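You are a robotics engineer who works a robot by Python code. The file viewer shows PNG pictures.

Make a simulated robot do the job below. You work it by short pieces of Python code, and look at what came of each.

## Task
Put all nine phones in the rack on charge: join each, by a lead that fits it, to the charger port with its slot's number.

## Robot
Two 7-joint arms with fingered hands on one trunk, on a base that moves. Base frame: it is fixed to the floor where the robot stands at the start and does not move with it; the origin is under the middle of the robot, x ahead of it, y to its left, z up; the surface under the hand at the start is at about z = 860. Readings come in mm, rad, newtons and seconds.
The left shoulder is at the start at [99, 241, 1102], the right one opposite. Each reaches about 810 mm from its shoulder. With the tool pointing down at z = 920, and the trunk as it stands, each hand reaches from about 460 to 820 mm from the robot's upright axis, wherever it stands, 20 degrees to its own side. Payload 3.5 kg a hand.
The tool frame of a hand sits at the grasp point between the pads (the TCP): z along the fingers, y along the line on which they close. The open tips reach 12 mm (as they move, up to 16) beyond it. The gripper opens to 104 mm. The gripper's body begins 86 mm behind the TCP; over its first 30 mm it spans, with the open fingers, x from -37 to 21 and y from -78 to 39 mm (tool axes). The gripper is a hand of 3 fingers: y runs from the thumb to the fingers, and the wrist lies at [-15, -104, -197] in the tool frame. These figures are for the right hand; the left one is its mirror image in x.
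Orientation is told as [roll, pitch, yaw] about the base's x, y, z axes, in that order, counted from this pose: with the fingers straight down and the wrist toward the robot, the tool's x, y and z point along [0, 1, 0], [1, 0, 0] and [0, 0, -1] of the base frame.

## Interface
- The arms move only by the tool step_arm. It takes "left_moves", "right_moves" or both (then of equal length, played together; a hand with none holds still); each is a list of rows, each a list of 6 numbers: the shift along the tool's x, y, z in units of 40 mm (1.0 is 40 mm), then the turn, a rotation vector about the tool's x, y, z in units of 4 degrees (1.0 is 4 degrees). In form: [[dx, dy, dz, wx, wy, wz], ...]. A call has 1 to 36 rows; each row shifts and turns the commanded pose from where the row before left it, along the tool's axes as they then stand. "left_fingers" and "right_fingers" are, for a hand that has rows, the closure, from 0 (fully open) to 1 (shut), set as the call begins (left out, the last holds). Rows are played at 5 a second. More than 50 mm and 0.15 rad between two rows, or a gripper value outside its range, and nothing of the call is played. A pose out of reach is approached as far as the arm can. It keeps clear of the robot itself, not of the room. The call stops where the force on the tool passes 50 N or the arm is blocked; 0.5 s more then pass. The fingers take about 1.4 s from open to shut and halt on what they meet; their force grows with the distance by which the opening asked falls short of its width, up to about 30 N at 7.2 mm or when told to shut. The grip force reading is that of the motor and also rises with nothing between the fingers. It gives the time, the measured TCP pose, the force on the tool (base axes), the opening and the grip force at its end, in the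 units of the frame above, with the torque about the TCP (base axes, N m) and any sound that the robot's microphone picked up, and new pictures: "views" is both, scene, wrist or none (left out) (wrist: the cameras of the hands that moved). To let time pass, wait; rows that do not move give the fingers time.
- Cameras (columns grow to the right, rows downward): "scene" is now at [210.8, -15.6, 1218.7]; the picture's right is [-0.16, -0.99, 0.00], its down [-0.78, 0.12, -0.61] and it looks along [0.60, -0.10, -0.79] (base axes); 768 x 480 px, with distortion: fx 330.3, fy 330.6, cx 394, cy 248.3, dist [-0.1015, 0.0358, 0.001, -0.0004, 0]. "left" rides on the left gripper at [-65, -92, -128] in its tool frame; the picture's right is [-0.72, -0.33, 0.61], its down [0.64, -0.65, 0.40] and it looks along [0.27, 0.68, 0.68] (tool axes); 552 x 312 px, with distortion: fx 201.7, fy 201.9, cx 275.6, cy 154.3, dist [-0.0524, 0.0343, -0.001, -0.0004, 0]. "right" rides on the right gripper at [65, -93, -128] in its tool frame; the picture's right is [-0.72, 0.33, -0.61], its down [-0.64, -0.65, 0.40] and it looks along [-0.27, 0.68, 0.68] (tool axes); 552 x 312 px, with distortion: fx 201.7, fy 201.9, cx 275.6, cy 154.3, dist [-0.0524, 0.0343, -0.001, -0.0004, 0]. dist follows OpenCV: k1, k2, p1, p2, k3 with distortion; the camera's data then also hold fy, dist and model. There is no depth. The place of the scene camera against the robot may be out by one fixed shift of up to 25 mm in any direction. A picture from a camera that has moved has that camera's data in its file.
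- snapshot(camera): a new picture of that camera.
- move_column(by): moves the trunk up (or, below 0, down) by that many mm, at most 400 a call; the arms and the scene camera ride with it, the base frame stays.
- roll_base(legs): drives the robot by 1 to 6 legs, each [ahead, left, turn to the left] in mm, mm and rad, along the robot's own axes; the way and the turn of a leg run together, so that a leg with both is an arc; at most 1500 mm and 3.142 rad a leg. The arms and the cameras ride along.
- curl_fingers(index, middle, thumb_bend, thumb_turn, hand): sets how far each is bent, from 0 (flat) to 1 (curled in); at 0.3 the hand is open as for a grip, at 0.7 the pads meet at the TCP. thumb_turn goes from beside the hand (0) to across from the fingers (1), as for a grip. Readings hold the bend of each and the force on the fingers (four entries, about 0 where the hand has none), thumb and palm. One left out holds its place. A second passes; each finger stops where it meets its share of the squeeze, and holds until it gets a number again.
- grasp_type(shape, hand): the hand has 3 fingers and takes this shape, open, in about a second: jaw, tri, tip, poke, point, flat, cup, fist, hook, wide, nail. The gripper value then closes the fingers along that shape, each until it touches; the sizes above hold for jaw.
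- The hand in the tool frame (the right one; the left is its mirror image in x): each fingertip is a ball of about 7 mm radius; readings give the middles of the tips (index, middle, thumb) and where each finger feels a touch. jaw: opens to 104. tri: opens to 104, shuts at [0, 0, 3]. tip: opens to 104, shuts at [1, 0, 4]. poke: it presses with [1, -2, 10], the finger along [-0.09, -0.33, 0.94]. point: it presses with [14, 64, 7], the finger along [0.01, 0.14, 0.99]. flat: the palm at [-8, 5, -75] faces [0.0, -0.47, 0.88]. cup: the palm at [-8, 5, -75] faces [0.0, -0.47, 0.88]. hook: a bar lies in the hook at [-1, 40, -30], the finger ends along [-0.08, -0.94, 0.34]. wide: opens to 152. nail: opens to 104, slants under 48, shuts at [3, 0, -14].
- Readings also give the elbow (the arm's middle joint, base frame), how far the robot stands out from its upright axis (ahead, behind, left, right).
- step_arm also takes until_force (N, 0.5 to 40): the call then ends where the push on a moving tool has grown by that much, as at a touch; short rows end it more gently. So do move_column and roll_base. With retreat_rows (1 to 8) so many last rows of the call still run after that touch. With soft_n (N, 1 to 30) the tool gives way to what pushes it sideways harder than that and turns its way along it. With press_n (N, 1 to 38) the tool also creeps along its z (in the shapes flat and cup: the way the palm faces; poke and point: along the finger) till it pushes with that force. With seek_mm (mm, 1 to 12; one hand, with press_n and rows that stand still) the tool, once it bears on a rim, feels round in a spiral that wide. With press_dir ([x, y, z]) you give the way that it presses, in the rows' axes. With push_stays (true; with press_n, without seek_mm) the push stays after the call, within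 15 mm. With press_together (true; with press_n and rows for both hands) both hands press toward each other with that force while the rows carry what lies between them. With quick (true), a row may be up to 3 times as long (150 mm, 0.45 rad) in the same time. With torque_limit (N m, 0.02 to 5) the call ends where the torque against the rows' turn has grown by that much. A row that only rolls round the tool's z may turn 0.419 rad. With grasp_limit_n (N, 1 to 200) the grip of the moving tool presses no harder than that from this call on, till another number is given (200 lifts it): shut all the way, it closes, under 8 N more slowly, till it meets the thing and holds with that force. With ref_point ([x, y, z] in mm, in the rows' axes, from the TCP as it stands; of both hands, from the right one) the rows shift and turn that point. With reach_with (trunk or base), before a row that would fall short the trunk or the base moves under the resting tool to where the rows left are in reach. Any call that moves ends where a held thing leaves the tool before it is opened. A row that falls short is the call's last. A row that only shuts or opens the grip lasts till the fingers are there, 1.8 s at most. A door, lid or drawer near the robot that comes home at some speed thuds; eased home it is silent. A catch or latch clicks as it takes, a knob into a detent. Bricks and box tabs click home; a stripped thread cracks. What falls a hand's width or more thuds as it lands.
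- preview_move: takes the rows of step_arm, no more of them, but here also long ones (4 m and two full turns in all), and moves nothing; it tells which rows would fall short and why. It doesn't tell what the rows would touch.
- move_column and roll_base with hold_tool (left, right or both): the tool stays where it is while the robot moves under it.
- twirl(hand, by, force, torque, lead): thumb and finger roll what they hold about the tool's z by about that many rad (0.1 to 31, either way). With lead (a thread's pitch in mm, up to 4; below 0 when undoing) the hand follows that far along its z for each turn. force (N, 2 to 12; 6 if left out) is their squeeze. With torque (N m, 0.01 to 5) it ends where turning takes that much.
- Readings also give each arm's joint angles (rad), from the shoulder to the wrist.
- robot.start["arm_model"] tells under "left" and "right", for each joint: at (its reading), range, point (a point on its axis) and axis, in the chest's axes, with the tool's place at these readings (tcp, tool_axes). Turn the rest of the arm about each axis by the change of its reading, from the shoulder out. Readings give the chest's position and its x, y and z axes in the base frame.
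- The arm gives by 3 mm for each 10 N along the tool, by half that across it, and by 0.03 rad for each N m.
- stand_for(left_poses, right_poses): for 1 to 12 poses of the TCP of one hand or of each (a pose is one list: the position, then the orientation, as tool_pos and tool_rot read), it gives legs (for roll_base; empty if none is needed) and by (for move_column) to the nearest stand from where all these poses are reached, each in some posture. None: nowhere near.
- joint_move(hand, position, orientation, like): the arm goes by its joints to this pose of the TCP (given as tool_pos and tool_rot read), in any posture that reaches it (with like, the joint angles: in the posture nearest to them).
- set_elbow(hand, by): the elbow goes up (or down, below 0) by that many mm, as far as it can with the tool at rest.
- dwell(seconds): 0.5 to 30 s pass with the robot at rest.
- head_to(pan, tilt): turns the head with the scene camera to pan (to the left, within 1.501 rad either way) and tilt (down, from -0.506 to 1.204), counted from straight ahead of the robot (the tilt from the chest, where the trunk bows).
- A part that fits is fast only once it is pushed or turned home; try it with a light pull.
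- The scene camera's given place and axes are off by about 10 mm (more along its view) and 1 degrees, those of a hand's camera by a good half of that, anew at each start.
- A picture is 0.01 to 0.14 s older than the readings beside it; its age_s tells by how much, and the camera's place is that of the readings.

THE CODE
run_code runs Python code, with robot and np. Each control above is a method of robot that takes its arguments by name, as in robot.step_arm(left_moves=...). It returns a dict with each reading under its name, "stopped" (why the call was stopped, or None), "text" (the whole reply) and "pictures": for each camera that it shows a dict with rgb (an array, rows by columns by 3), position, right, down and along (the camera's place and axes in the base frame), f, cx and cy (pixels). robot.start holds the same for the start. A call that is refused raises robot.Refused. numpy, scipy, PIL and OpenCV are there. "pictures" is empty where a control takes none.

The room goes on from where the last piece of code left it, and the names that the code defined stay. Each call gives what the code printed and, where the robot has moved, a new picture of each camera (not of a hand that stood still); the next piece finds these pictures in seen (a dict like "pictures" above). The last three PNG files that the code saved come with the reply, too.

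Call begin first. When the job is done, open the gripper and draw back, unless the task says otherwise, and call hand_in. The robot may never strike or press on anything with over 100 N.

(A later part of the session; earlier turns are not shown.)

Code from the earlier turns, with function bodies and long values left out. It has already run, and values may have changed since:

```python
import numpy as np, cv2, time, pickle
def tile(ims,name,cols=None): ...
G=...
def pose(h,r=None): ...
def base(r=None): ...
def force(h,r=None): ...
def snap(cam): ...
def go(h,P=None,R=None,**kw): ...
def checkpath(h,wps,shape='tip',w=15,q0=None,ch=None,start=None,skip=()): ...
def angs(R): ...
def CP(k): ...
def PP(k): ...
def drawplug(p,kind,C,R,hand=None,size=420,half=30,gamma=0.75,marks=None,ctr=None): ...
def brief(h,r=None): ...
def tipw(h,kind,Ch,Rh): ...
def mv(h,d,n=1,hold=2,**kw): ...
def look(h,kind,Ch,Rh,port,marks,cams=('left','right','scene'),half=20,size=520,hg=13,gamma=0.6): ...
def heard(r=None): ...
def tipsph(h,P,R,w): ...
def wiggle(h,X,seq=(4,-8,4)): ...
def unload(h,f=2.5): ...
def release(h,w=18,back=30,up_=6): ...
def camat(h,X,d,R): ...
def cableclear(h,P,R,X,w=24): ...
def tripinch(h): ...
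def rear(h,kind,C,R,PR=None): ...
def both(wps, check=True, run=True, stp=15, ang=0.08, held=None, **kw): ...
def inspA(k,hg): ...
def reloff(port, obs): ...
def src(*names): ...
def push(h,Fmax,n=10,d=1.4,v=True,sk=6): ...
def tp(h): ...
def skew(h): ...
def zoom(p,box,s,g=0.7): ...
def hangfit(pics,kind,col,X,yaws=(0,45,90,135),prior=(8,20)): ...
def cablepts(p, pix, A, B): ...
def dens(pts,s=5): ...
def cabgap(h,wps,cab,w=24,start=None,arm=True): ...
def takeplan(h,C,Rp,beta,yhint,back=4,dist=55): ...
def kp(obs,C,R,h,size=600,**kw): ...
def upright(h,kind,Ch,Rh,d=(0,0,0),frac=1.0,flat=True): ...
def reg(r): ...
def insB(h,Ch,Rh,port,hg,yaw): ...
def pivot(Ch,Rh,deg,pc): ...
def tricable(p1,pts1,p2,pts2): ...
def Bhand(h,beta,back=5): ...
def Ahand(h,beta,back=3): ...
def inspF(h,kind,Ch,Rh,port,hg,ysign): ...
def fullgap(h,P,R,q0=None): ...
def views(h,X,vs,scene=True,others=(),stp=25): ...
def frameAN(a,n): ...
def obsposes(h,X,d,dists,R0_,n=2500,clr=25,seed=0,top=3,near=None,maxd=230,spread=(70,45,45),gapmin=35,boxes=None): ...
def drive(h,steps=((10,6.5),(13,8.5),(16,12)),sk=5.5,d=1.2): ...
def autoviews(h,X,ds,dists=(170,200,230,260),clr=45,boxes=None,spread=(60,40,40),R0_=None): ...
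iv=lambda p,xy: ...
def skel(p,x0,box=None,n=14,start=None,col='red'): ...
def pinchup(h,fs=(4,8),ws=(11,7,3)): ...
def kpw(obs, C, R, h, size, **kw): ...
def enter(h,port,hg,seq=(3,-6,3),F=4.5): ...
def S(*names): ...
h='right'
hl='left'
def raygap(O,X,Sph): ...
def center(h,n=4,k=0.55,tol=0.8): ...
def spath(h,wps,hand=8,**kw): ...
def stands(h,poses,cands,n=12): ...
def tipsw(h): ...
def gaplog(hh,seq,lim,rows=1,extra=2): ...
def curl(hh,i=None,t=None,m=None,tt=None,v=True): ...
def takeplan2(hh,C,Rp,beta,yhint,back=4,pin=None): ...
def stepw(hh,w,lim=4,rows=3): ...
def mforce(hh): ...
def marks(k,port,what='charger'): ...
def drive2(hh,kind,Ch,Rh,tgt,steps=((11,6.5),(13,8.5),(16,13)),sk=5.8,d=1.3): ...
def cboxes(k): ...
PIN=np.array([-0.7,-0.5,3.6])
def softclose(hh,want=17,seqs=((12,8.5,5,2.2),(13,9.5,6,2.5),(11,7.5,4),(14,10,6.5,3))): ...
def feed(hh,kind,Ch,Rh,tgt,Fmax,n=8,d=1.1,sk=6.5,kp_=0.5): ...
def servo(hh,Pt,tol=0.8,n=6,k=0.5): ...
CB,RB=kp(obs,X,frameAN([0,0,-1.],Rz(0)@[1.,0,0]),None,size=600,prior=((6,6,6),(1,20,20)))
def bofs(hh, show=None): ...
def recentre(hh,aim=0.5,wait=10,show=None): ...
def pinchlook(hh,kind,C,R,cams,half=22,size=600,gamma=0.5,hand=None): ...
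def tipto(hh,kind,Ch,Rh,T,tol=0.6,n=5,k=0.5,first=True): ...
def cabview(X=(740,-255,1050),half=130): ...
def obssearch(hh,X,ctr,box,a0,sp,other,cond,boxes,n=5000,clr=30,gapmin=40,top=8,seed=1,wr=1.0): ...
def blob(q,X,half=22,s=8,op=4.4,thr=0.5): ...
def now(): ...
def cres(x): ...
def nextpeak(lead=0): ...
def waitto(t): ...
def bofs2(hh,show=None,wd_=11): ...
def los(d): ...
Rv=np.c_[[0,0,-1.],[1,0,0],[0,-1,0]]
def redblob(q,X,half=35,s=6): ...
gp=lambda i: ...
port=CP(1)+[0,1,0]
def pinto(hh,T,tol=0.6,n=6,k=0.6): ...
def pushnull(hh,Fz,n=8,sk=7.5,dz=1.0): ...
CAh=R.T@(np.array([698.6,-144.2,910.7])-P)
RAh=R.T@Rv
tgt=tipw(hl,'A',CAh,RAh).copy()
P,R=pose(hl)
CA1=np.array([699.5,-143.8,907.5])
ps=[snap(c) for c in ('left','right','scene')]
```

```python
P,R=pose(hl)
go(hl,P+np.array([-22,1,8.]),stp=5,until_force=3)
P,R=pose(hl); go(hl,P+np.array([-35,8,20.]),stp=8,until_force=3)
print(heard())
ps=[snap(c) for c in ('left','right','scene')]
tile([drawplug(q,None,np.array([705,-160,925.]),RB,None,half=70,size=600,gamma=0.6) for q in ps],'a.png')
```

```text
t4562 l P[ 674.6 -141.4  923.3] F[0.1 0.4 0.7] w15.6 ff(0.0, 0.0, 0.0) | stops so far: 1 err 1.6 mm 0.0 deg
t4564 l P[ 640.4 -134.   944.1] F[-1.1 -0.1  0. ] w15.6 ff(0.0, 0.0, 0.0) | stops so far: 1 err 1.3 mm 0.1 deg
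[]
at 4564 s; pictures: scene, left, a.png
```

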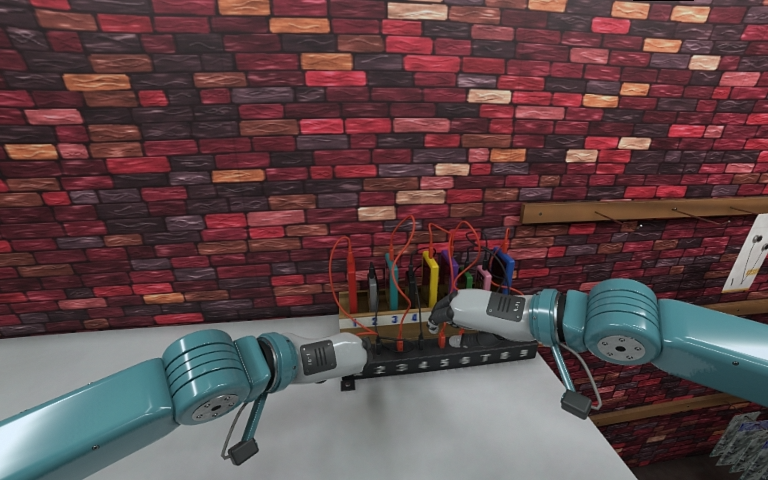

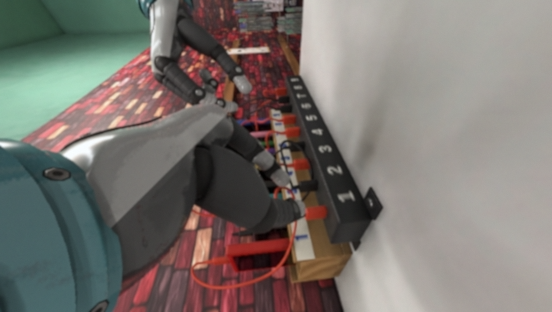

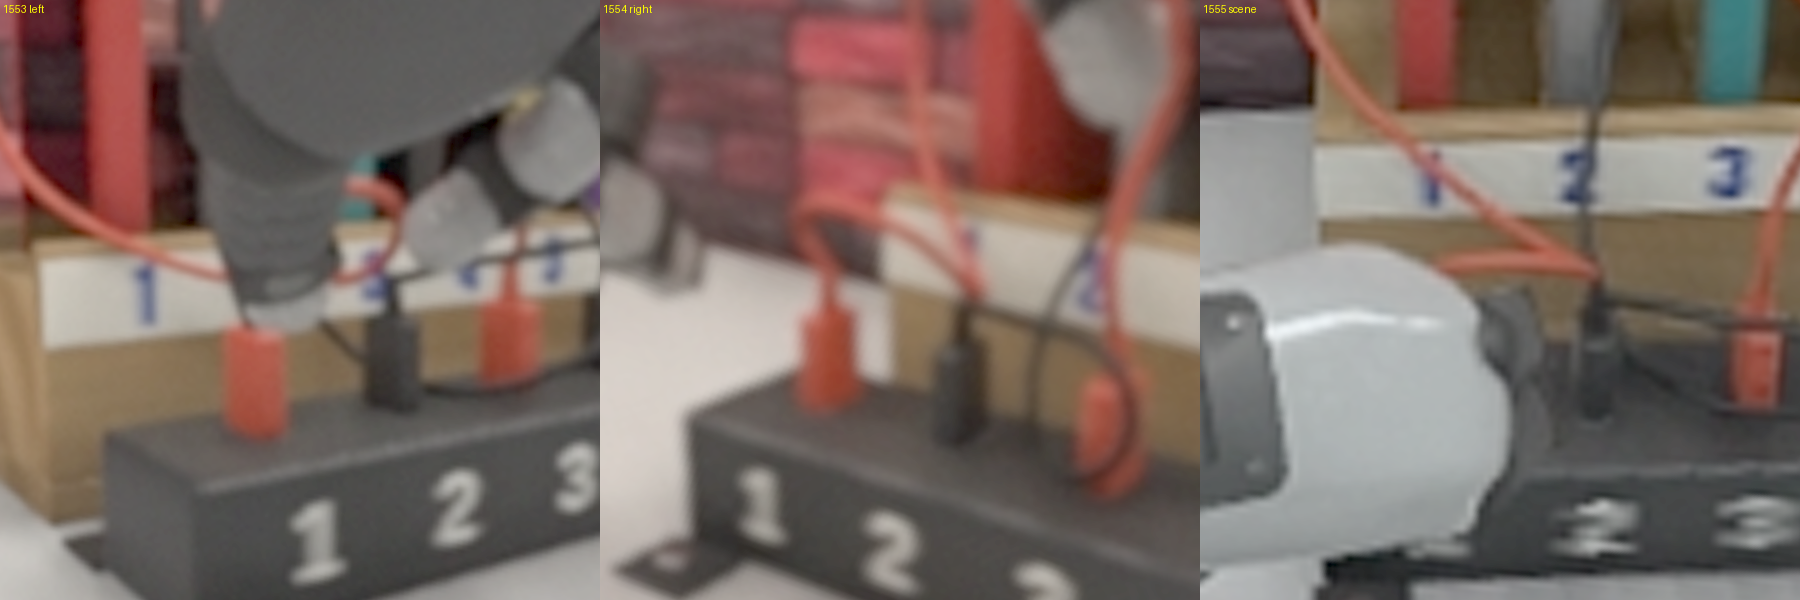

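```python
P,R=pose(hl); go(hl,np.array([590,-70,1000.]),stp=15,until_force=5)
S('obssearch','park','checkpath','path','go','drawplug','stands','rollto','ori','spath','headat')
print(pose(h)[0],angs(pose(h)[1]),base())
```

```text
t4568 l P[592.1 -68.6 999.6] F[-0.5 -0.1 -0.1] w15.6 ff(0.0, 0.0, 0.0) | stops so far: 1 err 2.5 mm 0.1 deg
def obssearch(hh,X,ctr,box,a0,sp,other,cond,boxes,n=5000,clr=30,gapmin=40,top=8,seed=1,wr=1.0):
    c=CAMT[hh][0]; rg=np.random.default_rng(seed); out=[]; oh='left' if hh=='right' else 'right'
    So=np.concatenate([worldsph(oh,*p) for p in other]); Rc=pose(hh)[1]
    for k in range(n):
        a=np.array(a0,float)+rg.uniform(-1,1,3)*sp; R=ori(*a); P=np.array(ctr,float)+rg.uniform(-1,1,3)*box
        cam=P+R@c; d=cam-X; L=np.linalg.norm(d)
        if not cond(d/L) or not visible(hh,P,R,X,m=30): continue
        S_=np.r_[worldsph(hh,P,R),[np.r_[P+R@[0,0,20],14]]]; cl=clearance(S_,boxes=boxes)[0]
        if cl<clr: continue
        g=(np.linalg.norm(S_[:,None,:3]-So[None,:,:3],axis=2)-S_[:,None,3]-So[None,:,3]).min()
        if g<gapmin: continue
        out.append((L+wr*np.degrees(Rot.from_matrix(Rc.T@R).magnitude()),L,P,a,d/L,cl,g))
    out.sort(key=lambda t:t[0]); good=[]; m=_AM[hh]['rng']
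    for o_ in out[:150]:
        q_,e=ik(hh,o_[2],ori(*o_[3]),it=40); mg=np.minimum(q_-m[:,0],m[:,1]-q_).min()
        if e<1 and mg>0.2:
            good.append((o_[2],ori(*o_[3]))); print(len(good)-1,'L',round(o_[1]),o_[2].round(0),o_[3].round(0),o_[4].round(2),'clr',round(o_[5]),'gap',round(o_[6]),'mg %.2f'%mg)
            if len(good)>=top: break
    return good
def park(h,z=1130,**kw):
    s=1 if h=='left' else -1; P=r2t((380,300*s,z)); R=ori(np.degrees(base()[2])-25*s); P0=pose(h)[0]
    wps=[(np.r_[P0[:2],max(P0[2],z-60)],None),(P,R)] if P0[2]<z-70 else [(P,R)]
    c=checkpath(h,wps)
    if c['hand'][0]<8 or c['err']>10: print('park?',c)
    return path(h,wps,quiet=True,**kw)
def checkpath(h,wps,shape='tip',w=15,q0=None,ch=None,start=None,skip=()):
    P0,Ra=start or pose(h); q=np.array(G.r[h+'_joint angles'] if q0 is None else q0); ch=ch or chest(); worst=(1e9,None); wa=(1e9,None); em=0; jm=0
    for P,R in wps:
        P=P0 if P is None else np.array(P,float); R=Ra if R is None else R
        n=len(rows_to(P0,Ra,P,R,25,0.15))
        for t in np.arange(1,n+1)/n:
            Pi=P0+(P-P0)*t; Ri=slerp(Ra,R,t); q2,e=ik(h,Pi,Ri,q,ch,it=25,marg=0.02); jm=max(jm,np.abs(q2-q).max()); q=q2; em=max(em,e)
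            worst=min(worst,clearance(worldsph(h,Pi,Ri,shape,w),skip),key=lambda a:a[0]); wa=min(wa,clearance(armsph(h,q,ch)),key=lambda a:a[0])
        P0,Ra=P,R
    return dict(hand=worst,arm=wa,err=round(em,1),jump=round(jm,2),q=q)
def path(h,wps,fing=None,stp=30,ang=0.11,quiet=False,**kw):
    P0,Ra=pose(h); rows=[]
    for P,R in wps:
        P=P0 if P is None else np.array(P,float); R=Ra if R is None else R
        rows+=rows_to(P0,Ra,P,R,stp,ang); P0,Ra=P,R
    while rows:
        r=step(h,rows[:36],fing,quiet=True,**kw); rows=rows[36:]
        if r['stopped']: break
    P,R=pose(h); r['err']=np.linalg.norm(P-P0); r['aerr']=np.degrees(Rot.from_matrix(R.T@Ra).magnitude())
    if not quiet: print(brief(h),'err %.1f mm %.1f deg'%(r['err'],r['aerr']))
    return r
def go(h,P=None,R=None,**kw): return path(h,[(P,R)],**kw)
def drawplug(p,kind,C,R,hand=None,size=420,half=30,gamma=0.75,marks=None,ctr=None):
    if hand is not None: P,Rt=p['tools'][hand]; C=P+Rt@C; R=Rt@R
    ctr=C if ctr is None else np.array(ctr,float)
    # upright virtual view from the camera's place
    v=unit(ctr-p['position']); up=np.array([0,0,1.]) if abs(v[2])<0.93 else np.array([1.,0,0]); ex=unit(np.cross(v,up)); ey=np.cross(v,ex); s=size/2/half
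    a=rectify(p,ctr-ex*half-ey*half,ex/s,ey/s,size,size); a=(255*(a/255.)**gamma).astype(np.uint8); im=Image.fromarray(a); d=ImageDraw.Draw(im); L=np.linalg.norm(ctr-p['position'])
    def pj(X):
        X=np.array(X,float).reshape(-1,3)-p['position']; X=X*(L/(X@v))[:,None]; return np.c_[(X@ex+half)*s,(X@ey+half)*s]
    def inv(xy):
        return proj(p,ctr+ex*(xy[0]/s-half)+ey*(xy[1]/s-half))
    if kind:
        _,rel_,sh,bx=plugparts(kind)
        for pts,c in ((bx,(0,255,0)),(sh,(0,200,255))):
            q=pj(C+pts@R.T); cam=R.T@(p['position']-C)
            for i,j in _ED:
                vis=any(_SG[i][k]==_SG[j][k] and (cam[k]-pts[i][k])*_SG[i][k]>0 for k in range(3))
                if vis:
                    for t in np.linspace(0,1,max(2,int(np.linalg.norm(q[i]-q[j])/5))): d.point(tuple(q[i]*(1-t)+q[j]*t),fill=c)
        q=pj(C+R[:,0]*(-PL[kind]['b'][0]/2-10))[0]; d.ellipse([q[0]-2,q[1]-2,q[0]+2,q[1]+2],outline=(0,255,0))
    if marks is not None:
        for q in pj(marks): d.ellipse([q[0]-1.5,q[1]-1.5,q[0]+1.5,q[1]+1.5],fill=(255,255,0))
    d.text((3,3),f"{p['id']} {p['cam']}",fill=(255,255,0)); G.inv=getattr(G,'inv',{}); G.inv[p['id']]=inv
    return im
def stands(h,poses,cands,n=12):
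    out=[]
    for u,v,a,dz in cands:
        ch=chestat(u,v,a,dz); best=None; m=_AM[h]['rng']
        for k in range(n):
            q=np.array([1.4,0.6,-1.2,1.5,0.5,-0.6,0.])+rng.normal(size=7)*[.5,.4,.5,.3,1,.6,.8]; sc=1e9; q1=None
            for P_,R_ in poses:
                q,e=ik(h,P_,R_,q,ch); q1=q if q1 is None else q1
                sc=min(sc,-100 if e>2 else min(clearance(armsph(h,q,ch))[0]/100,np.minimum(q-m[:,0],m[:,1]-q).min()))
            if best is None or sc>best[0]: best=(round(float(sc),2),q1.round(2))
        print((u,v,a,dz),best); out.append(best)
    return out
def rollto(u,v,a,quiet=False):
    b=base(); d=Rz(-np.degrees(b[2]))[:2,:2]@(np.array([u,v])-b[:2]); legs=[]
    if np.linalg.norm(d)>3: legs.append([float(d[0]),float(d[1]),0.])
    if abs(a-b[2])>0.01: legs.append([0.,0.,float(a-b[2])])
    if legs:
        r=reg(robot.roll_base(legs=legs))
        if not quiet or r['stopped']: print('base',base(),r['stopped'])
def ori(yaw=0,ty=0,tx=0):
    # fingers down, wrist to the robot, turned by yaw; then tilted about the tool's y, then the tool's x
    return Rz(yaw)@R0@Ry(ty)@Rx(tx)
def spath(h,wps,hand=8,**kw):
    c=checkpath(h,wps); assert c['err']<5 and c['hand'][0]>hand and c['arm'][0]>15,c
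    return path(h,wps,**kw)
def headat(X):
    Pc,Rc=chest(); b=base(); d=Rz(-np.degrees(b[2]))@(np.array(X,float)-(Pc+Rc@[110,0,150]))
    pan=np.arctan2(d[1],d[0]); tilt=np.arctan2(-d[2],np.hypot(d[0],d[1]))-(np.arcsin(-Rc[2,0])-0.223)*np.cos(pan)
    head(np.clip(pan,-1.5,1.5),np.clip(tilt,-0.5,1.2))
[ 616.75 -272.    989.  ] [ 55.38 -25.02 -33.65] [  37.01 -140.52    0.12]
at 4568 s; pictures: scene, left
```

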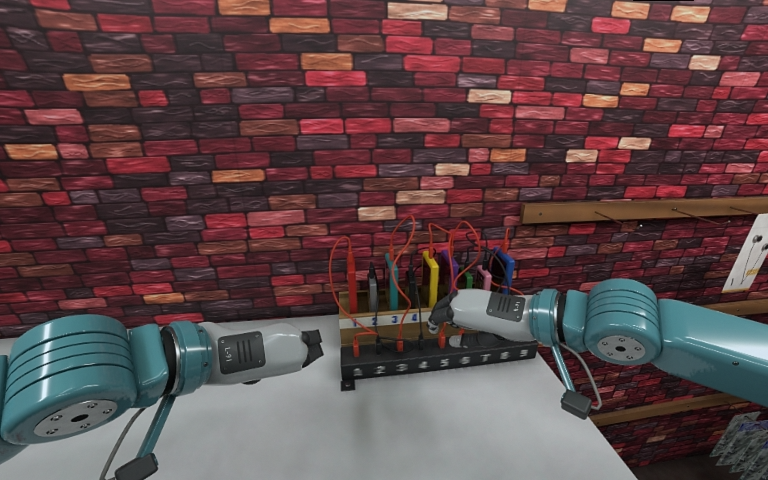

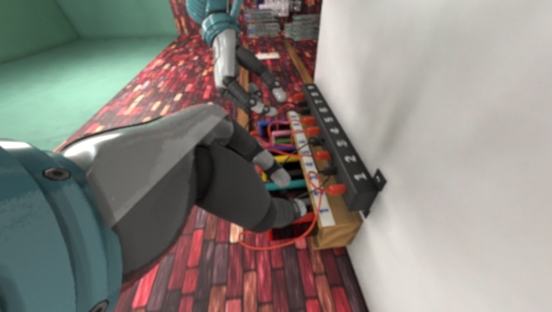

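```python
P,R=pose(h); q=snap('right'); print(q['position'],q['along'])
for T in ([610,-340,985],[610,-400,985],[610,-460,985]):
    c=checkpath(h,[(np.array(T,float),R)]); print(T,c)
tile([drawplug(q,None,CP(k)+[0,0,10],RB,None,half=26,size=300,gamma=0.55) for k in range(2,8)],'a.png')
```

```text
[ 463.23 -342.19 1020.51] [ 0.8   0.6  -0.04]
[610, -340, 985] {'hand': (109.9, 'charger', 36), 'arm': (181.6, 'table', 11), 'err': np.float64(0.2), 'jump': np.float64(0.26), 'q': array([ 1.27,  1.45, -1.12,  2.1 ,  1.68, -0.29, -0.66])}
[610, -400, 985] {'hand': (109.6, 'charger', 36), 'arm': (181.8, 'table', 11), 'err': np.float64(0.4), 'jump': np.float64(0.26), 'q': array([ 1.17,  1.57, -1.06,  2.  ,  2.38, -0.34, -1.36])}
[610, -460, 985] {'hand': (109.6, 'charger', 36), 'arm': (182.3, 'table', 11), 'err': np.float64(0.3), 'jump': np.float64(0.28), 'q': array([ 1.17,  1.64, -1.09,  1.85,  2.75, -0.5 , -1.74])}
at 4568 s; pictures: a.png
```

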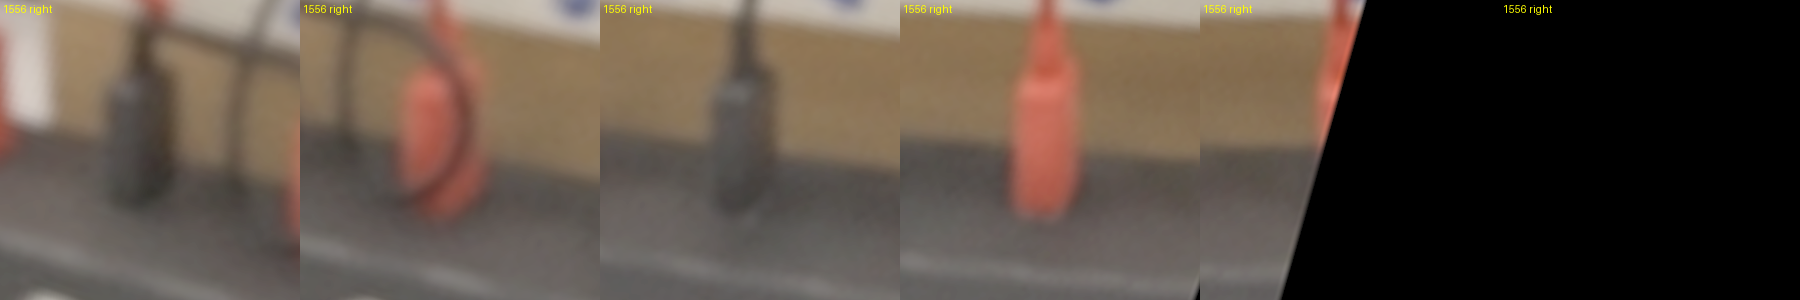

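```python
P,R=pose(h)
spath(h,[(np.array([610,-340,985.]),R),(np.array([615,-450,965.]),R)],stp=20,until_force=4)
q=snap('right'); print(q['position'])
tile([drawplug(q,None,CP(k)+[0,0,10],RB,None,half=26,size=340,gamma=0.55) for k in range(5,10)],'a.png')
tile([drawplug(q,None,np.array([750,-370,990.]),RB,None,half=170,size=900,gamma=0.7)],'b.png')
```

```text
t4576 r P[ 614.4 -449.   965.4] F[0.3 0.5 0.3] w20.2 ff(0.0, 0.1, 0.0) | stops so far: 1 err 1.2 mm 0.2 deg
[ 461.02 -519.23  996.62]
at 4576 s; pictures: scene, right, a.png, b.png
```

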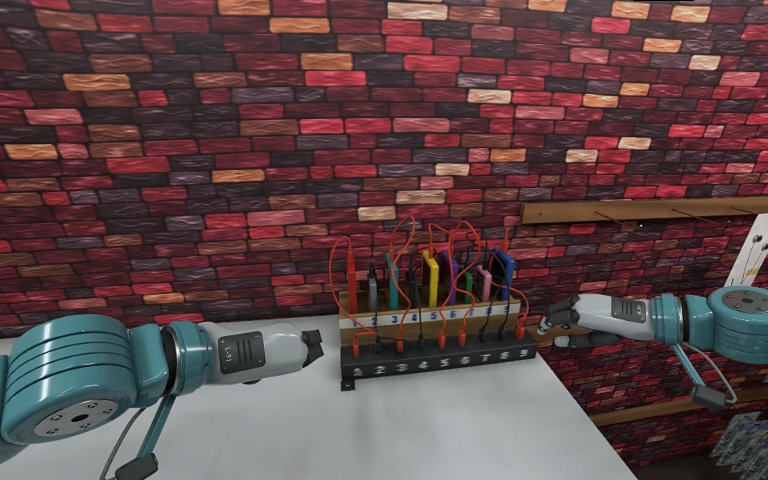

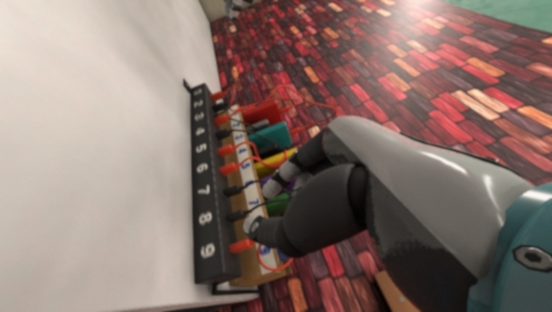

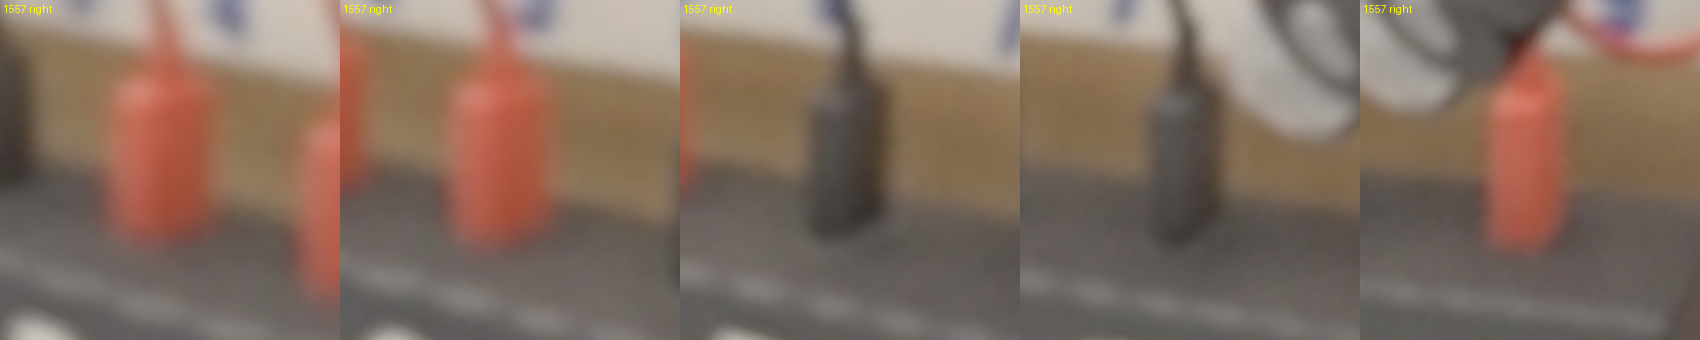

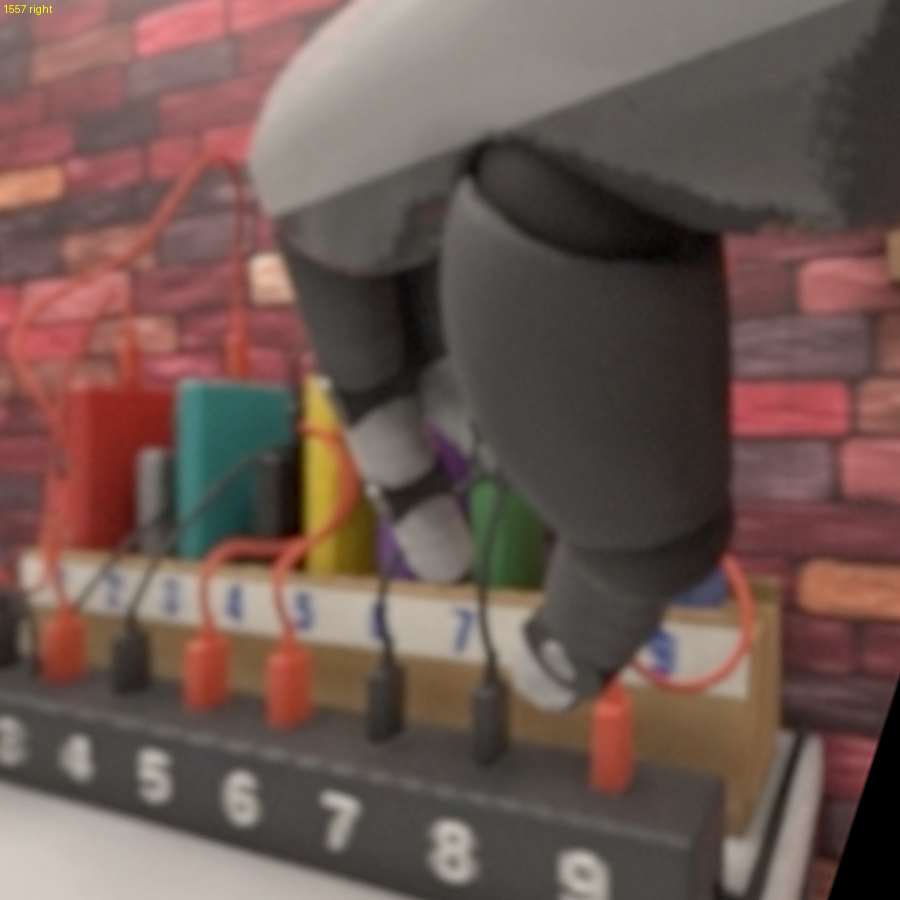

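```python
P,R=pose(h)
spath(h,[(np.array([620,-470,1100.]),R)],stp=20,until_force=4)
q1=snap('right'); print(q1['position'])
tile([drawplug(q1,None,PP(k)+[0,0,10],RB,None,half=32,size=340,gamma=0.6) for k in range(5,10)],'a.png')
tile([drawplug(q1,None,np.array([780,-370,1010.]),RB,None,half=150,size=900,gamma=0.7)],'b.png')
```

```text
t4581 r P[ 620.1 -470.3 1099.8] F[ 1.   1.  -0.7] w20.2 ff(0.0, 0.0, 0.0) | stops so far: 1 err 0.4 mm 0.2 deg
[ 466.73 -540.16 1130.25]
at 4581 s; pictures: scene, right, a.png, b.png
```

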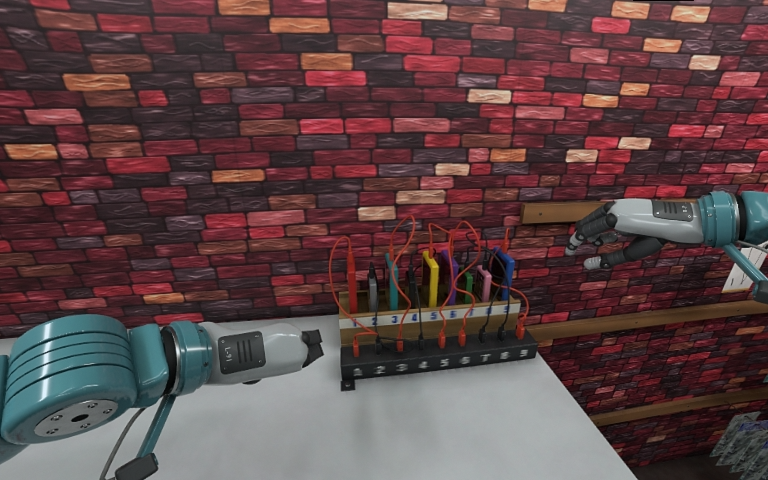

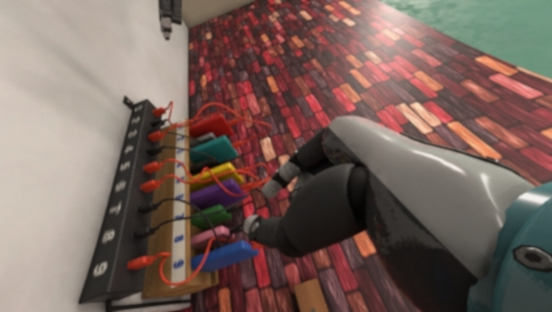

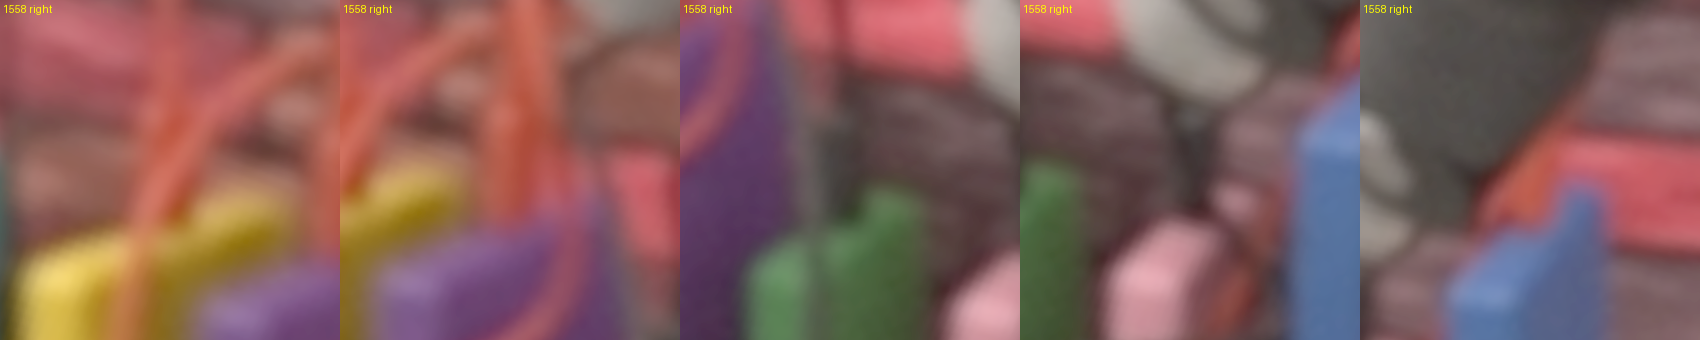

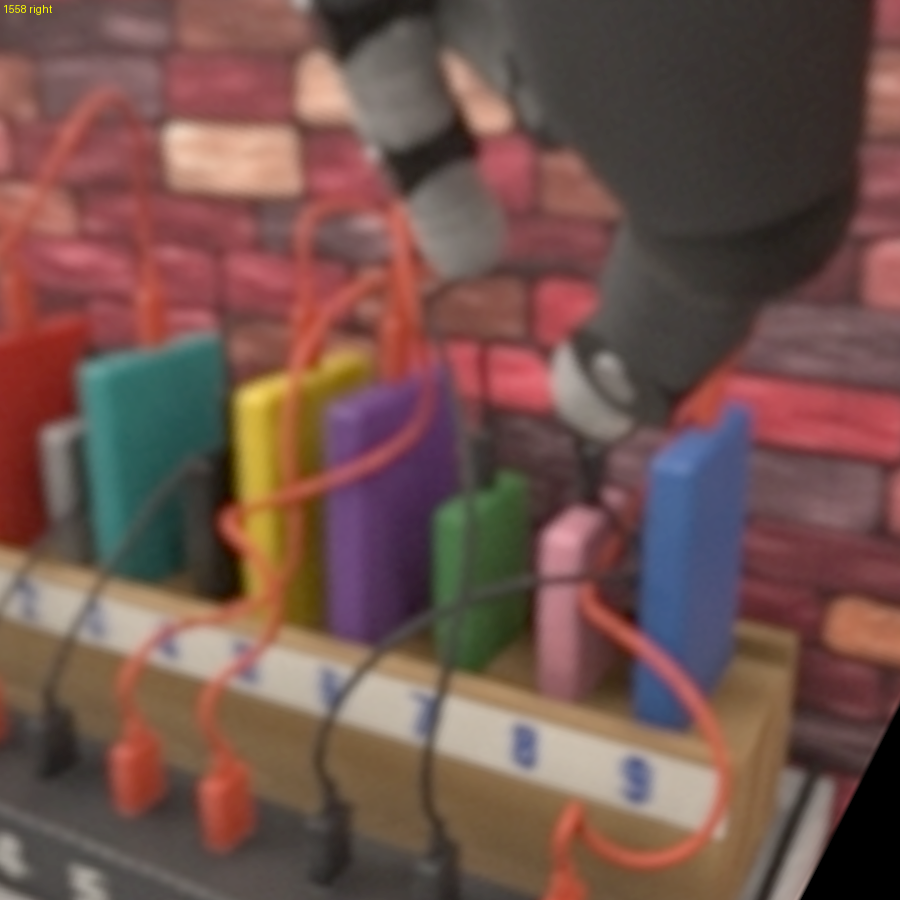

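```python
P,R=pose(h)
spath(h,[(np.array([620,-470,1185.]),R)],stp=20,until_force=4)
q2=snap('right'); print(q2['position'])
qs=snap('scene')
tile([drawplug(q2,None,np.array([780,-390,1000.]),RB,None,half=130,size=850,gamma=0.6),drawplug(qs,None,np.array([780,-390,1000.]),RB,None,half=130,size=850,gamma=0.55)],'a.png')
```

```text
t4585 r P[ 620.4 -469.9 1184.3] F[-0.1  0.3  0.5] w20.2 ff(0.0, 0.0, 0.0) | stops so far: 1 err 0.8 mm 0.2 deg
[ 465.94 -539.86 1215.8 ]
at 4585 s; pictures: scene, right, a.png
```

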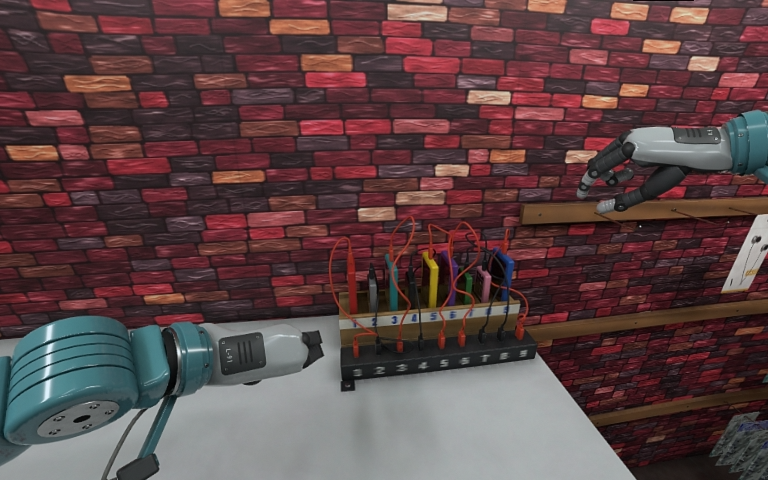

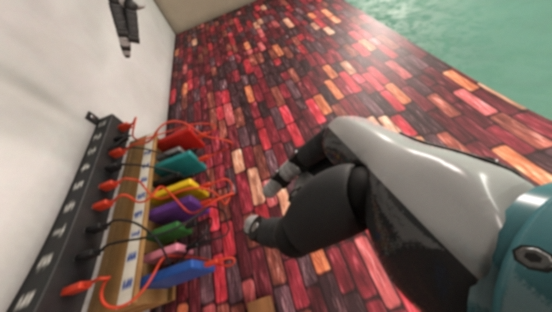

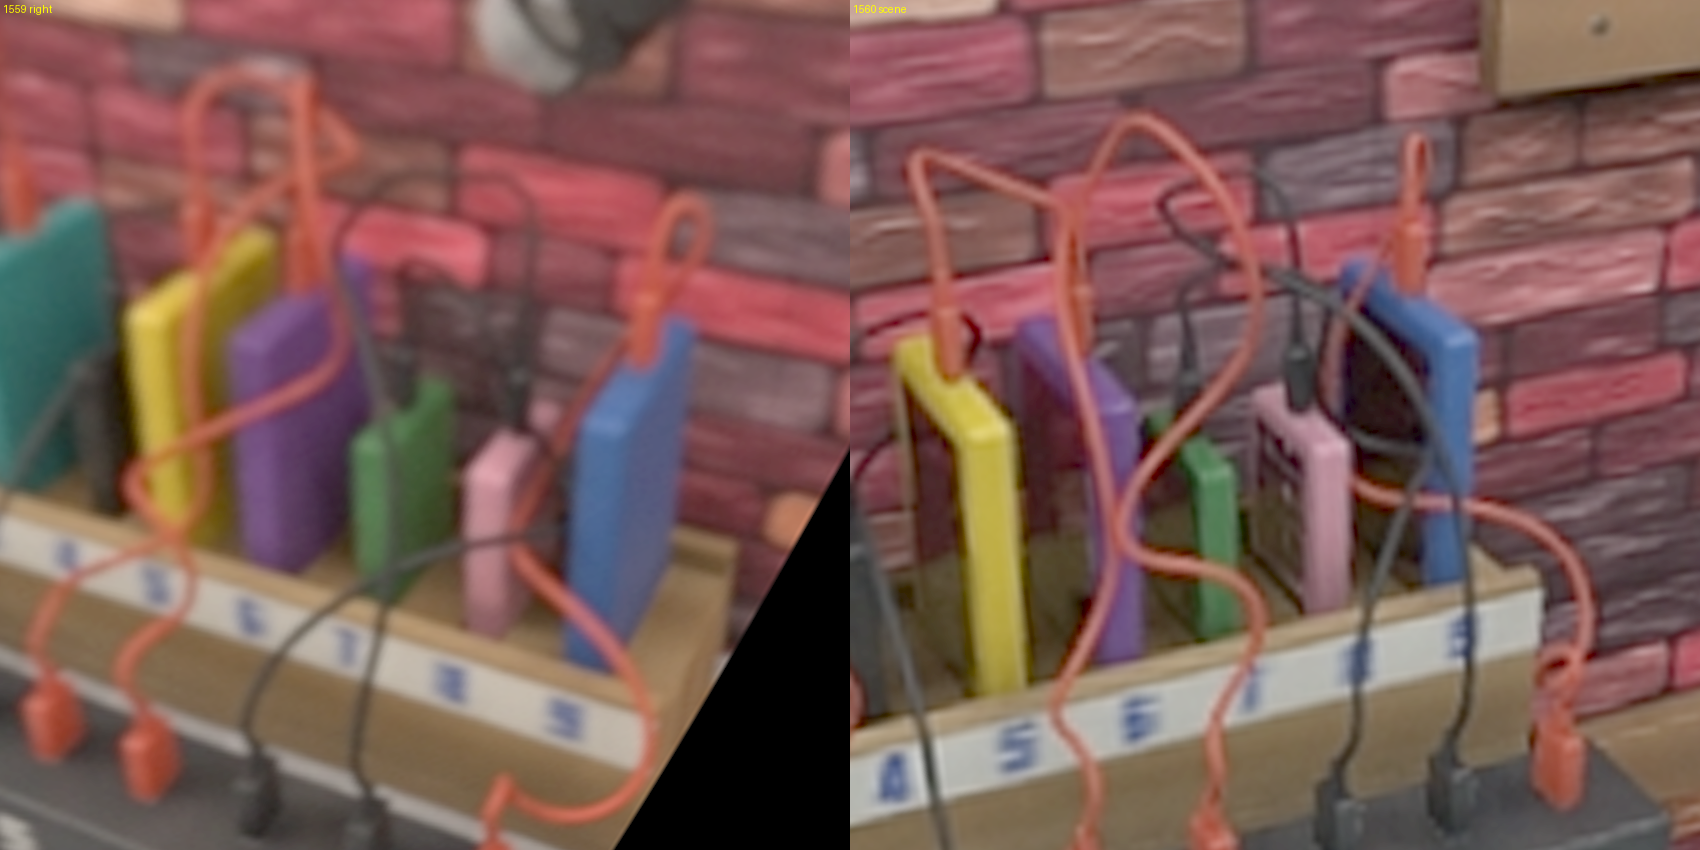

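```python
P,R=pose(h)
spath(h,[(np.array([610,-300,1150.]),R)],stp=20,until_force=4)
q3=snap('right'); print(q3['position'])
qs=snap('scene'); ql=snap('left')
tile([drawplug(q3,None,np.array([780,-205,1005.]),RB,None,half=135,size=850,gamma=0.55),drawplug(qs,None,np.array([780,-205,1005.]),RB,None,half=135,size=850,gamma=0.5)],'a.png')
tile([drawplug(qs,None,PP(k)+[0,0,10],RB,None,half=32,size=200,gamma=0.5) for k in range(1,10)],'b.png')
```

```text
t4593 r P[ 609.7 -300.8 1149.7] F[-0.1  0.1  0.5] w20.2 ff(0.1, 0.0, 0.0) | stops so far: 1 err 0.9 mm 0.0 deg
[ 455.62 -370.56 1181.05]
at 4593 s; pictures: scene, right, a.png, b.png
```

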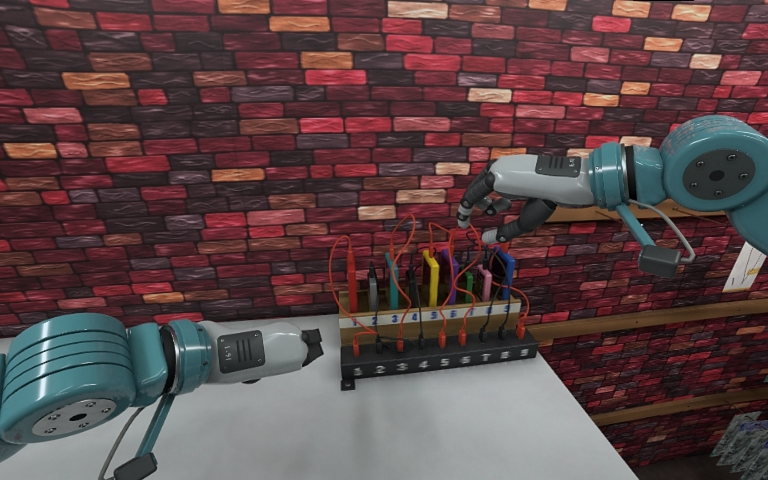

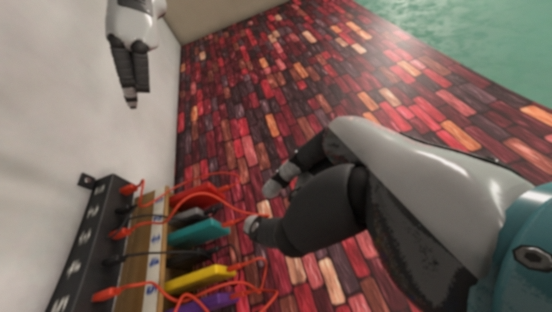

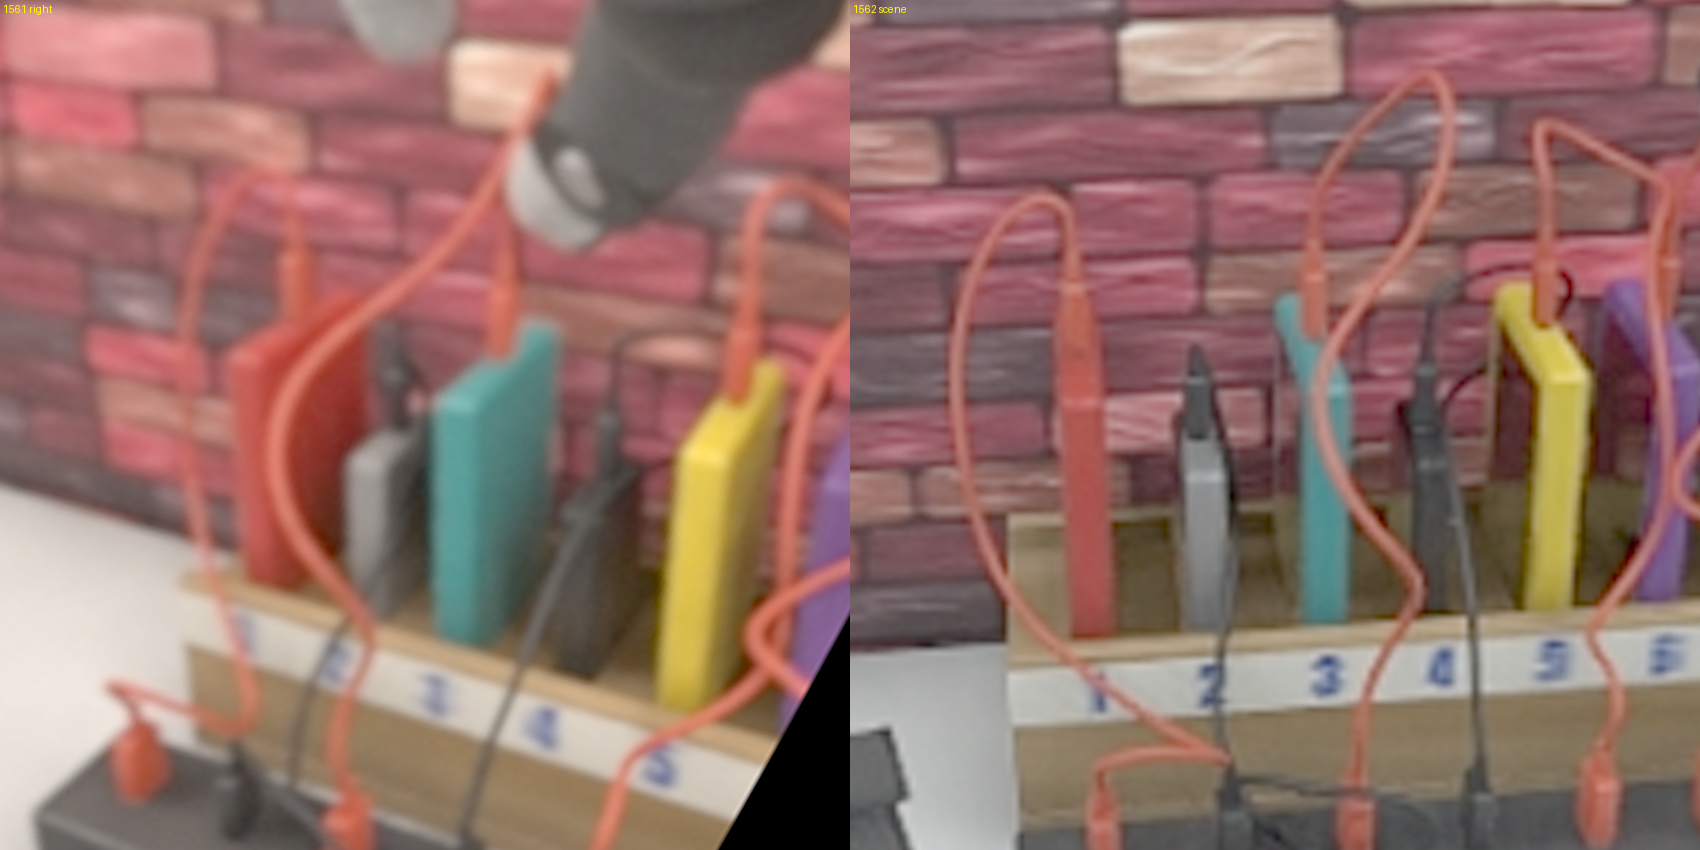

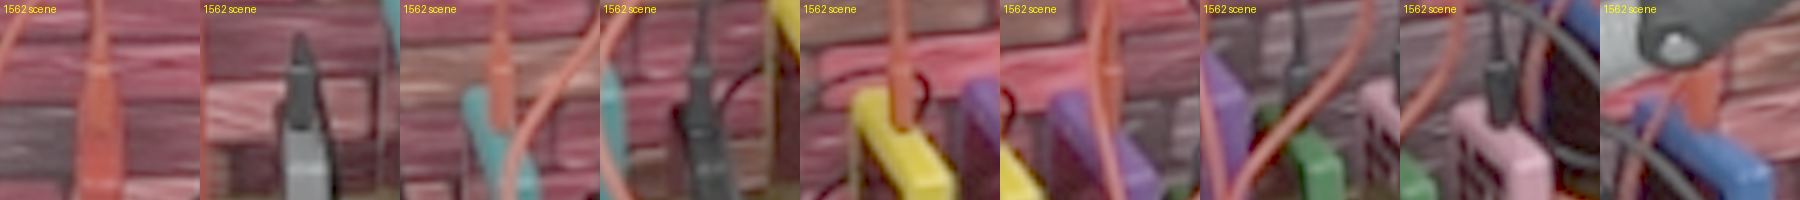

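```python
Pr,Rr_=pose(h); Pl,Rl_=pose(hl)
wr=[(np.array([500,-370,1120.]),Rr_)]; wl=[(np.array([500,60,1090.]),Rl_)]
print(checkpath(h,wr,w=104)); print(checkpath(hl,wl,w=104))
spath(h,wr,stp=25,until_force=6)
spath(hl,wl,stp=25,until_force=6)
r=reg(robot.step_arm(left_moves=[[0]*6]*9,right_moves=[[0]*6]*9,left_fingers=0.0,right_fingers=0.0))
print(brief(h)); print(brief(hl))
r=reg(robot.dwell(seconds=8)); print(heard(r))
qs=snap('scene')
tile([drawplug(qs,None,np.array([770,-296,985.]),RB,None,half=215,size=1100,gamma=0.55)],'a.png')
```

```text
{'hand': (213.4, 'phones', 36), 'arm': (203.4, 'table', 3), 'err': np.float64(0.1), 'jump': np.float64(0.15), 'q': array([ 1.48,  1.84, -0.86,  2.36,  2.12, -0.55, -0.65])}
{'hand': (137.4, 'table', 36), 'arm': (157.5, 'table', 6), 'err': np.float64(0.0), 'jump': np.float64(0.11), 'q': array([ 1.7 ,  1.23, -1.13,  2.29,  1.68, -0.66, -0.81])}
t4598 r P[ 499.8 -370.8 1120.3] F[-0.2  0.1 -0.2] w20.2 ff(0.0, 0.1, 0.0) | stops so far: 1 err 0.8 mm 0.2 deg
t4606 l P[ 499.    59.1 1089.8] F[0.3 0.3 0.7] w15.6 ff(0.1, 0.0, 0.1) | stops so far: 1 err 1.4 mm 0.0 deg
t4613 r P[ 499.8 -370.5 1120.3] F[ 1.   0.6 -0.2] w98.8 ff(0.1, 0.0, 0.0) | stops so far: 1
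t4613 l P[ 499.    59.  1089.7] F[-1.1  0.5  0.2] w103.6 ff(0.0, 0.0, 0.1) | stops so far: 1
[]
at 4621 s; pictures: scene, right, left, a.png
```

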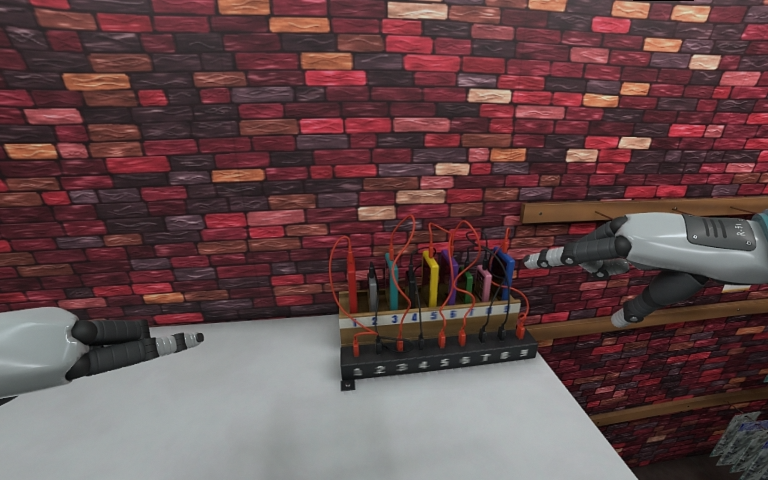

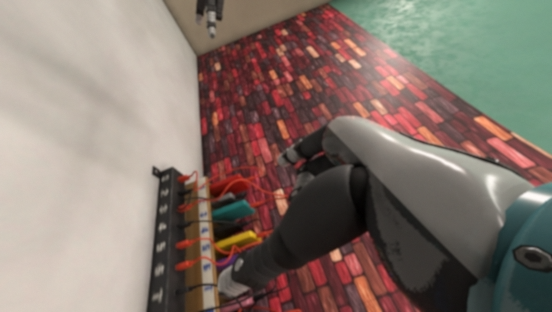

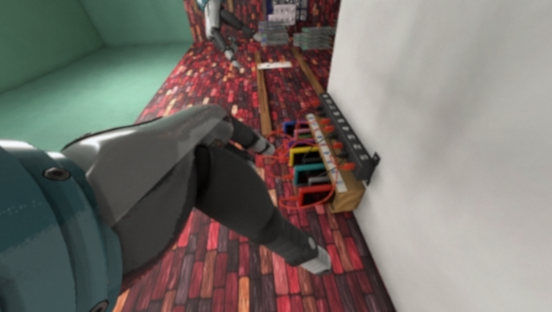

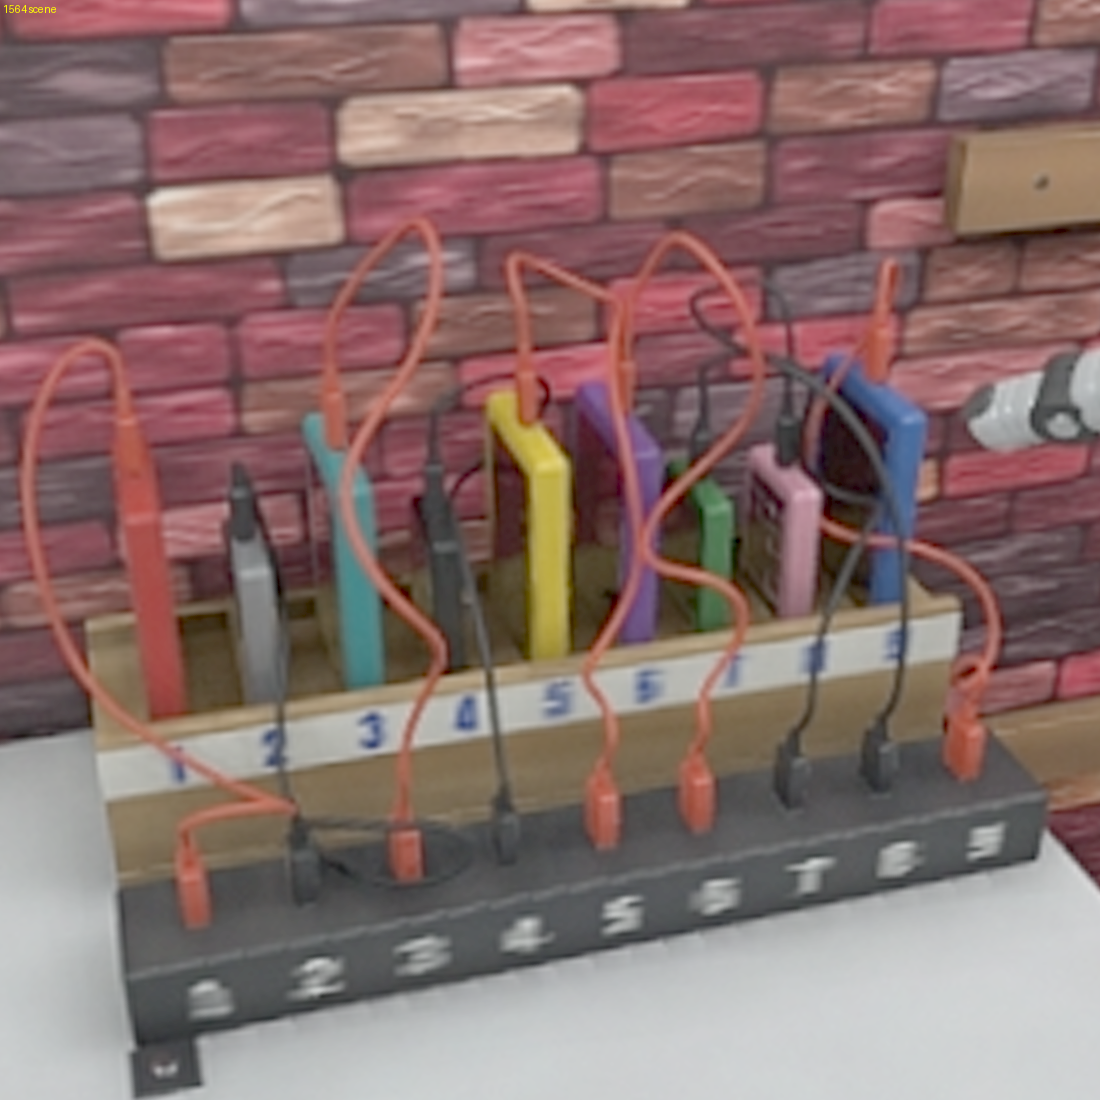

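Request:
hand_in()

```text
Handed in.
```

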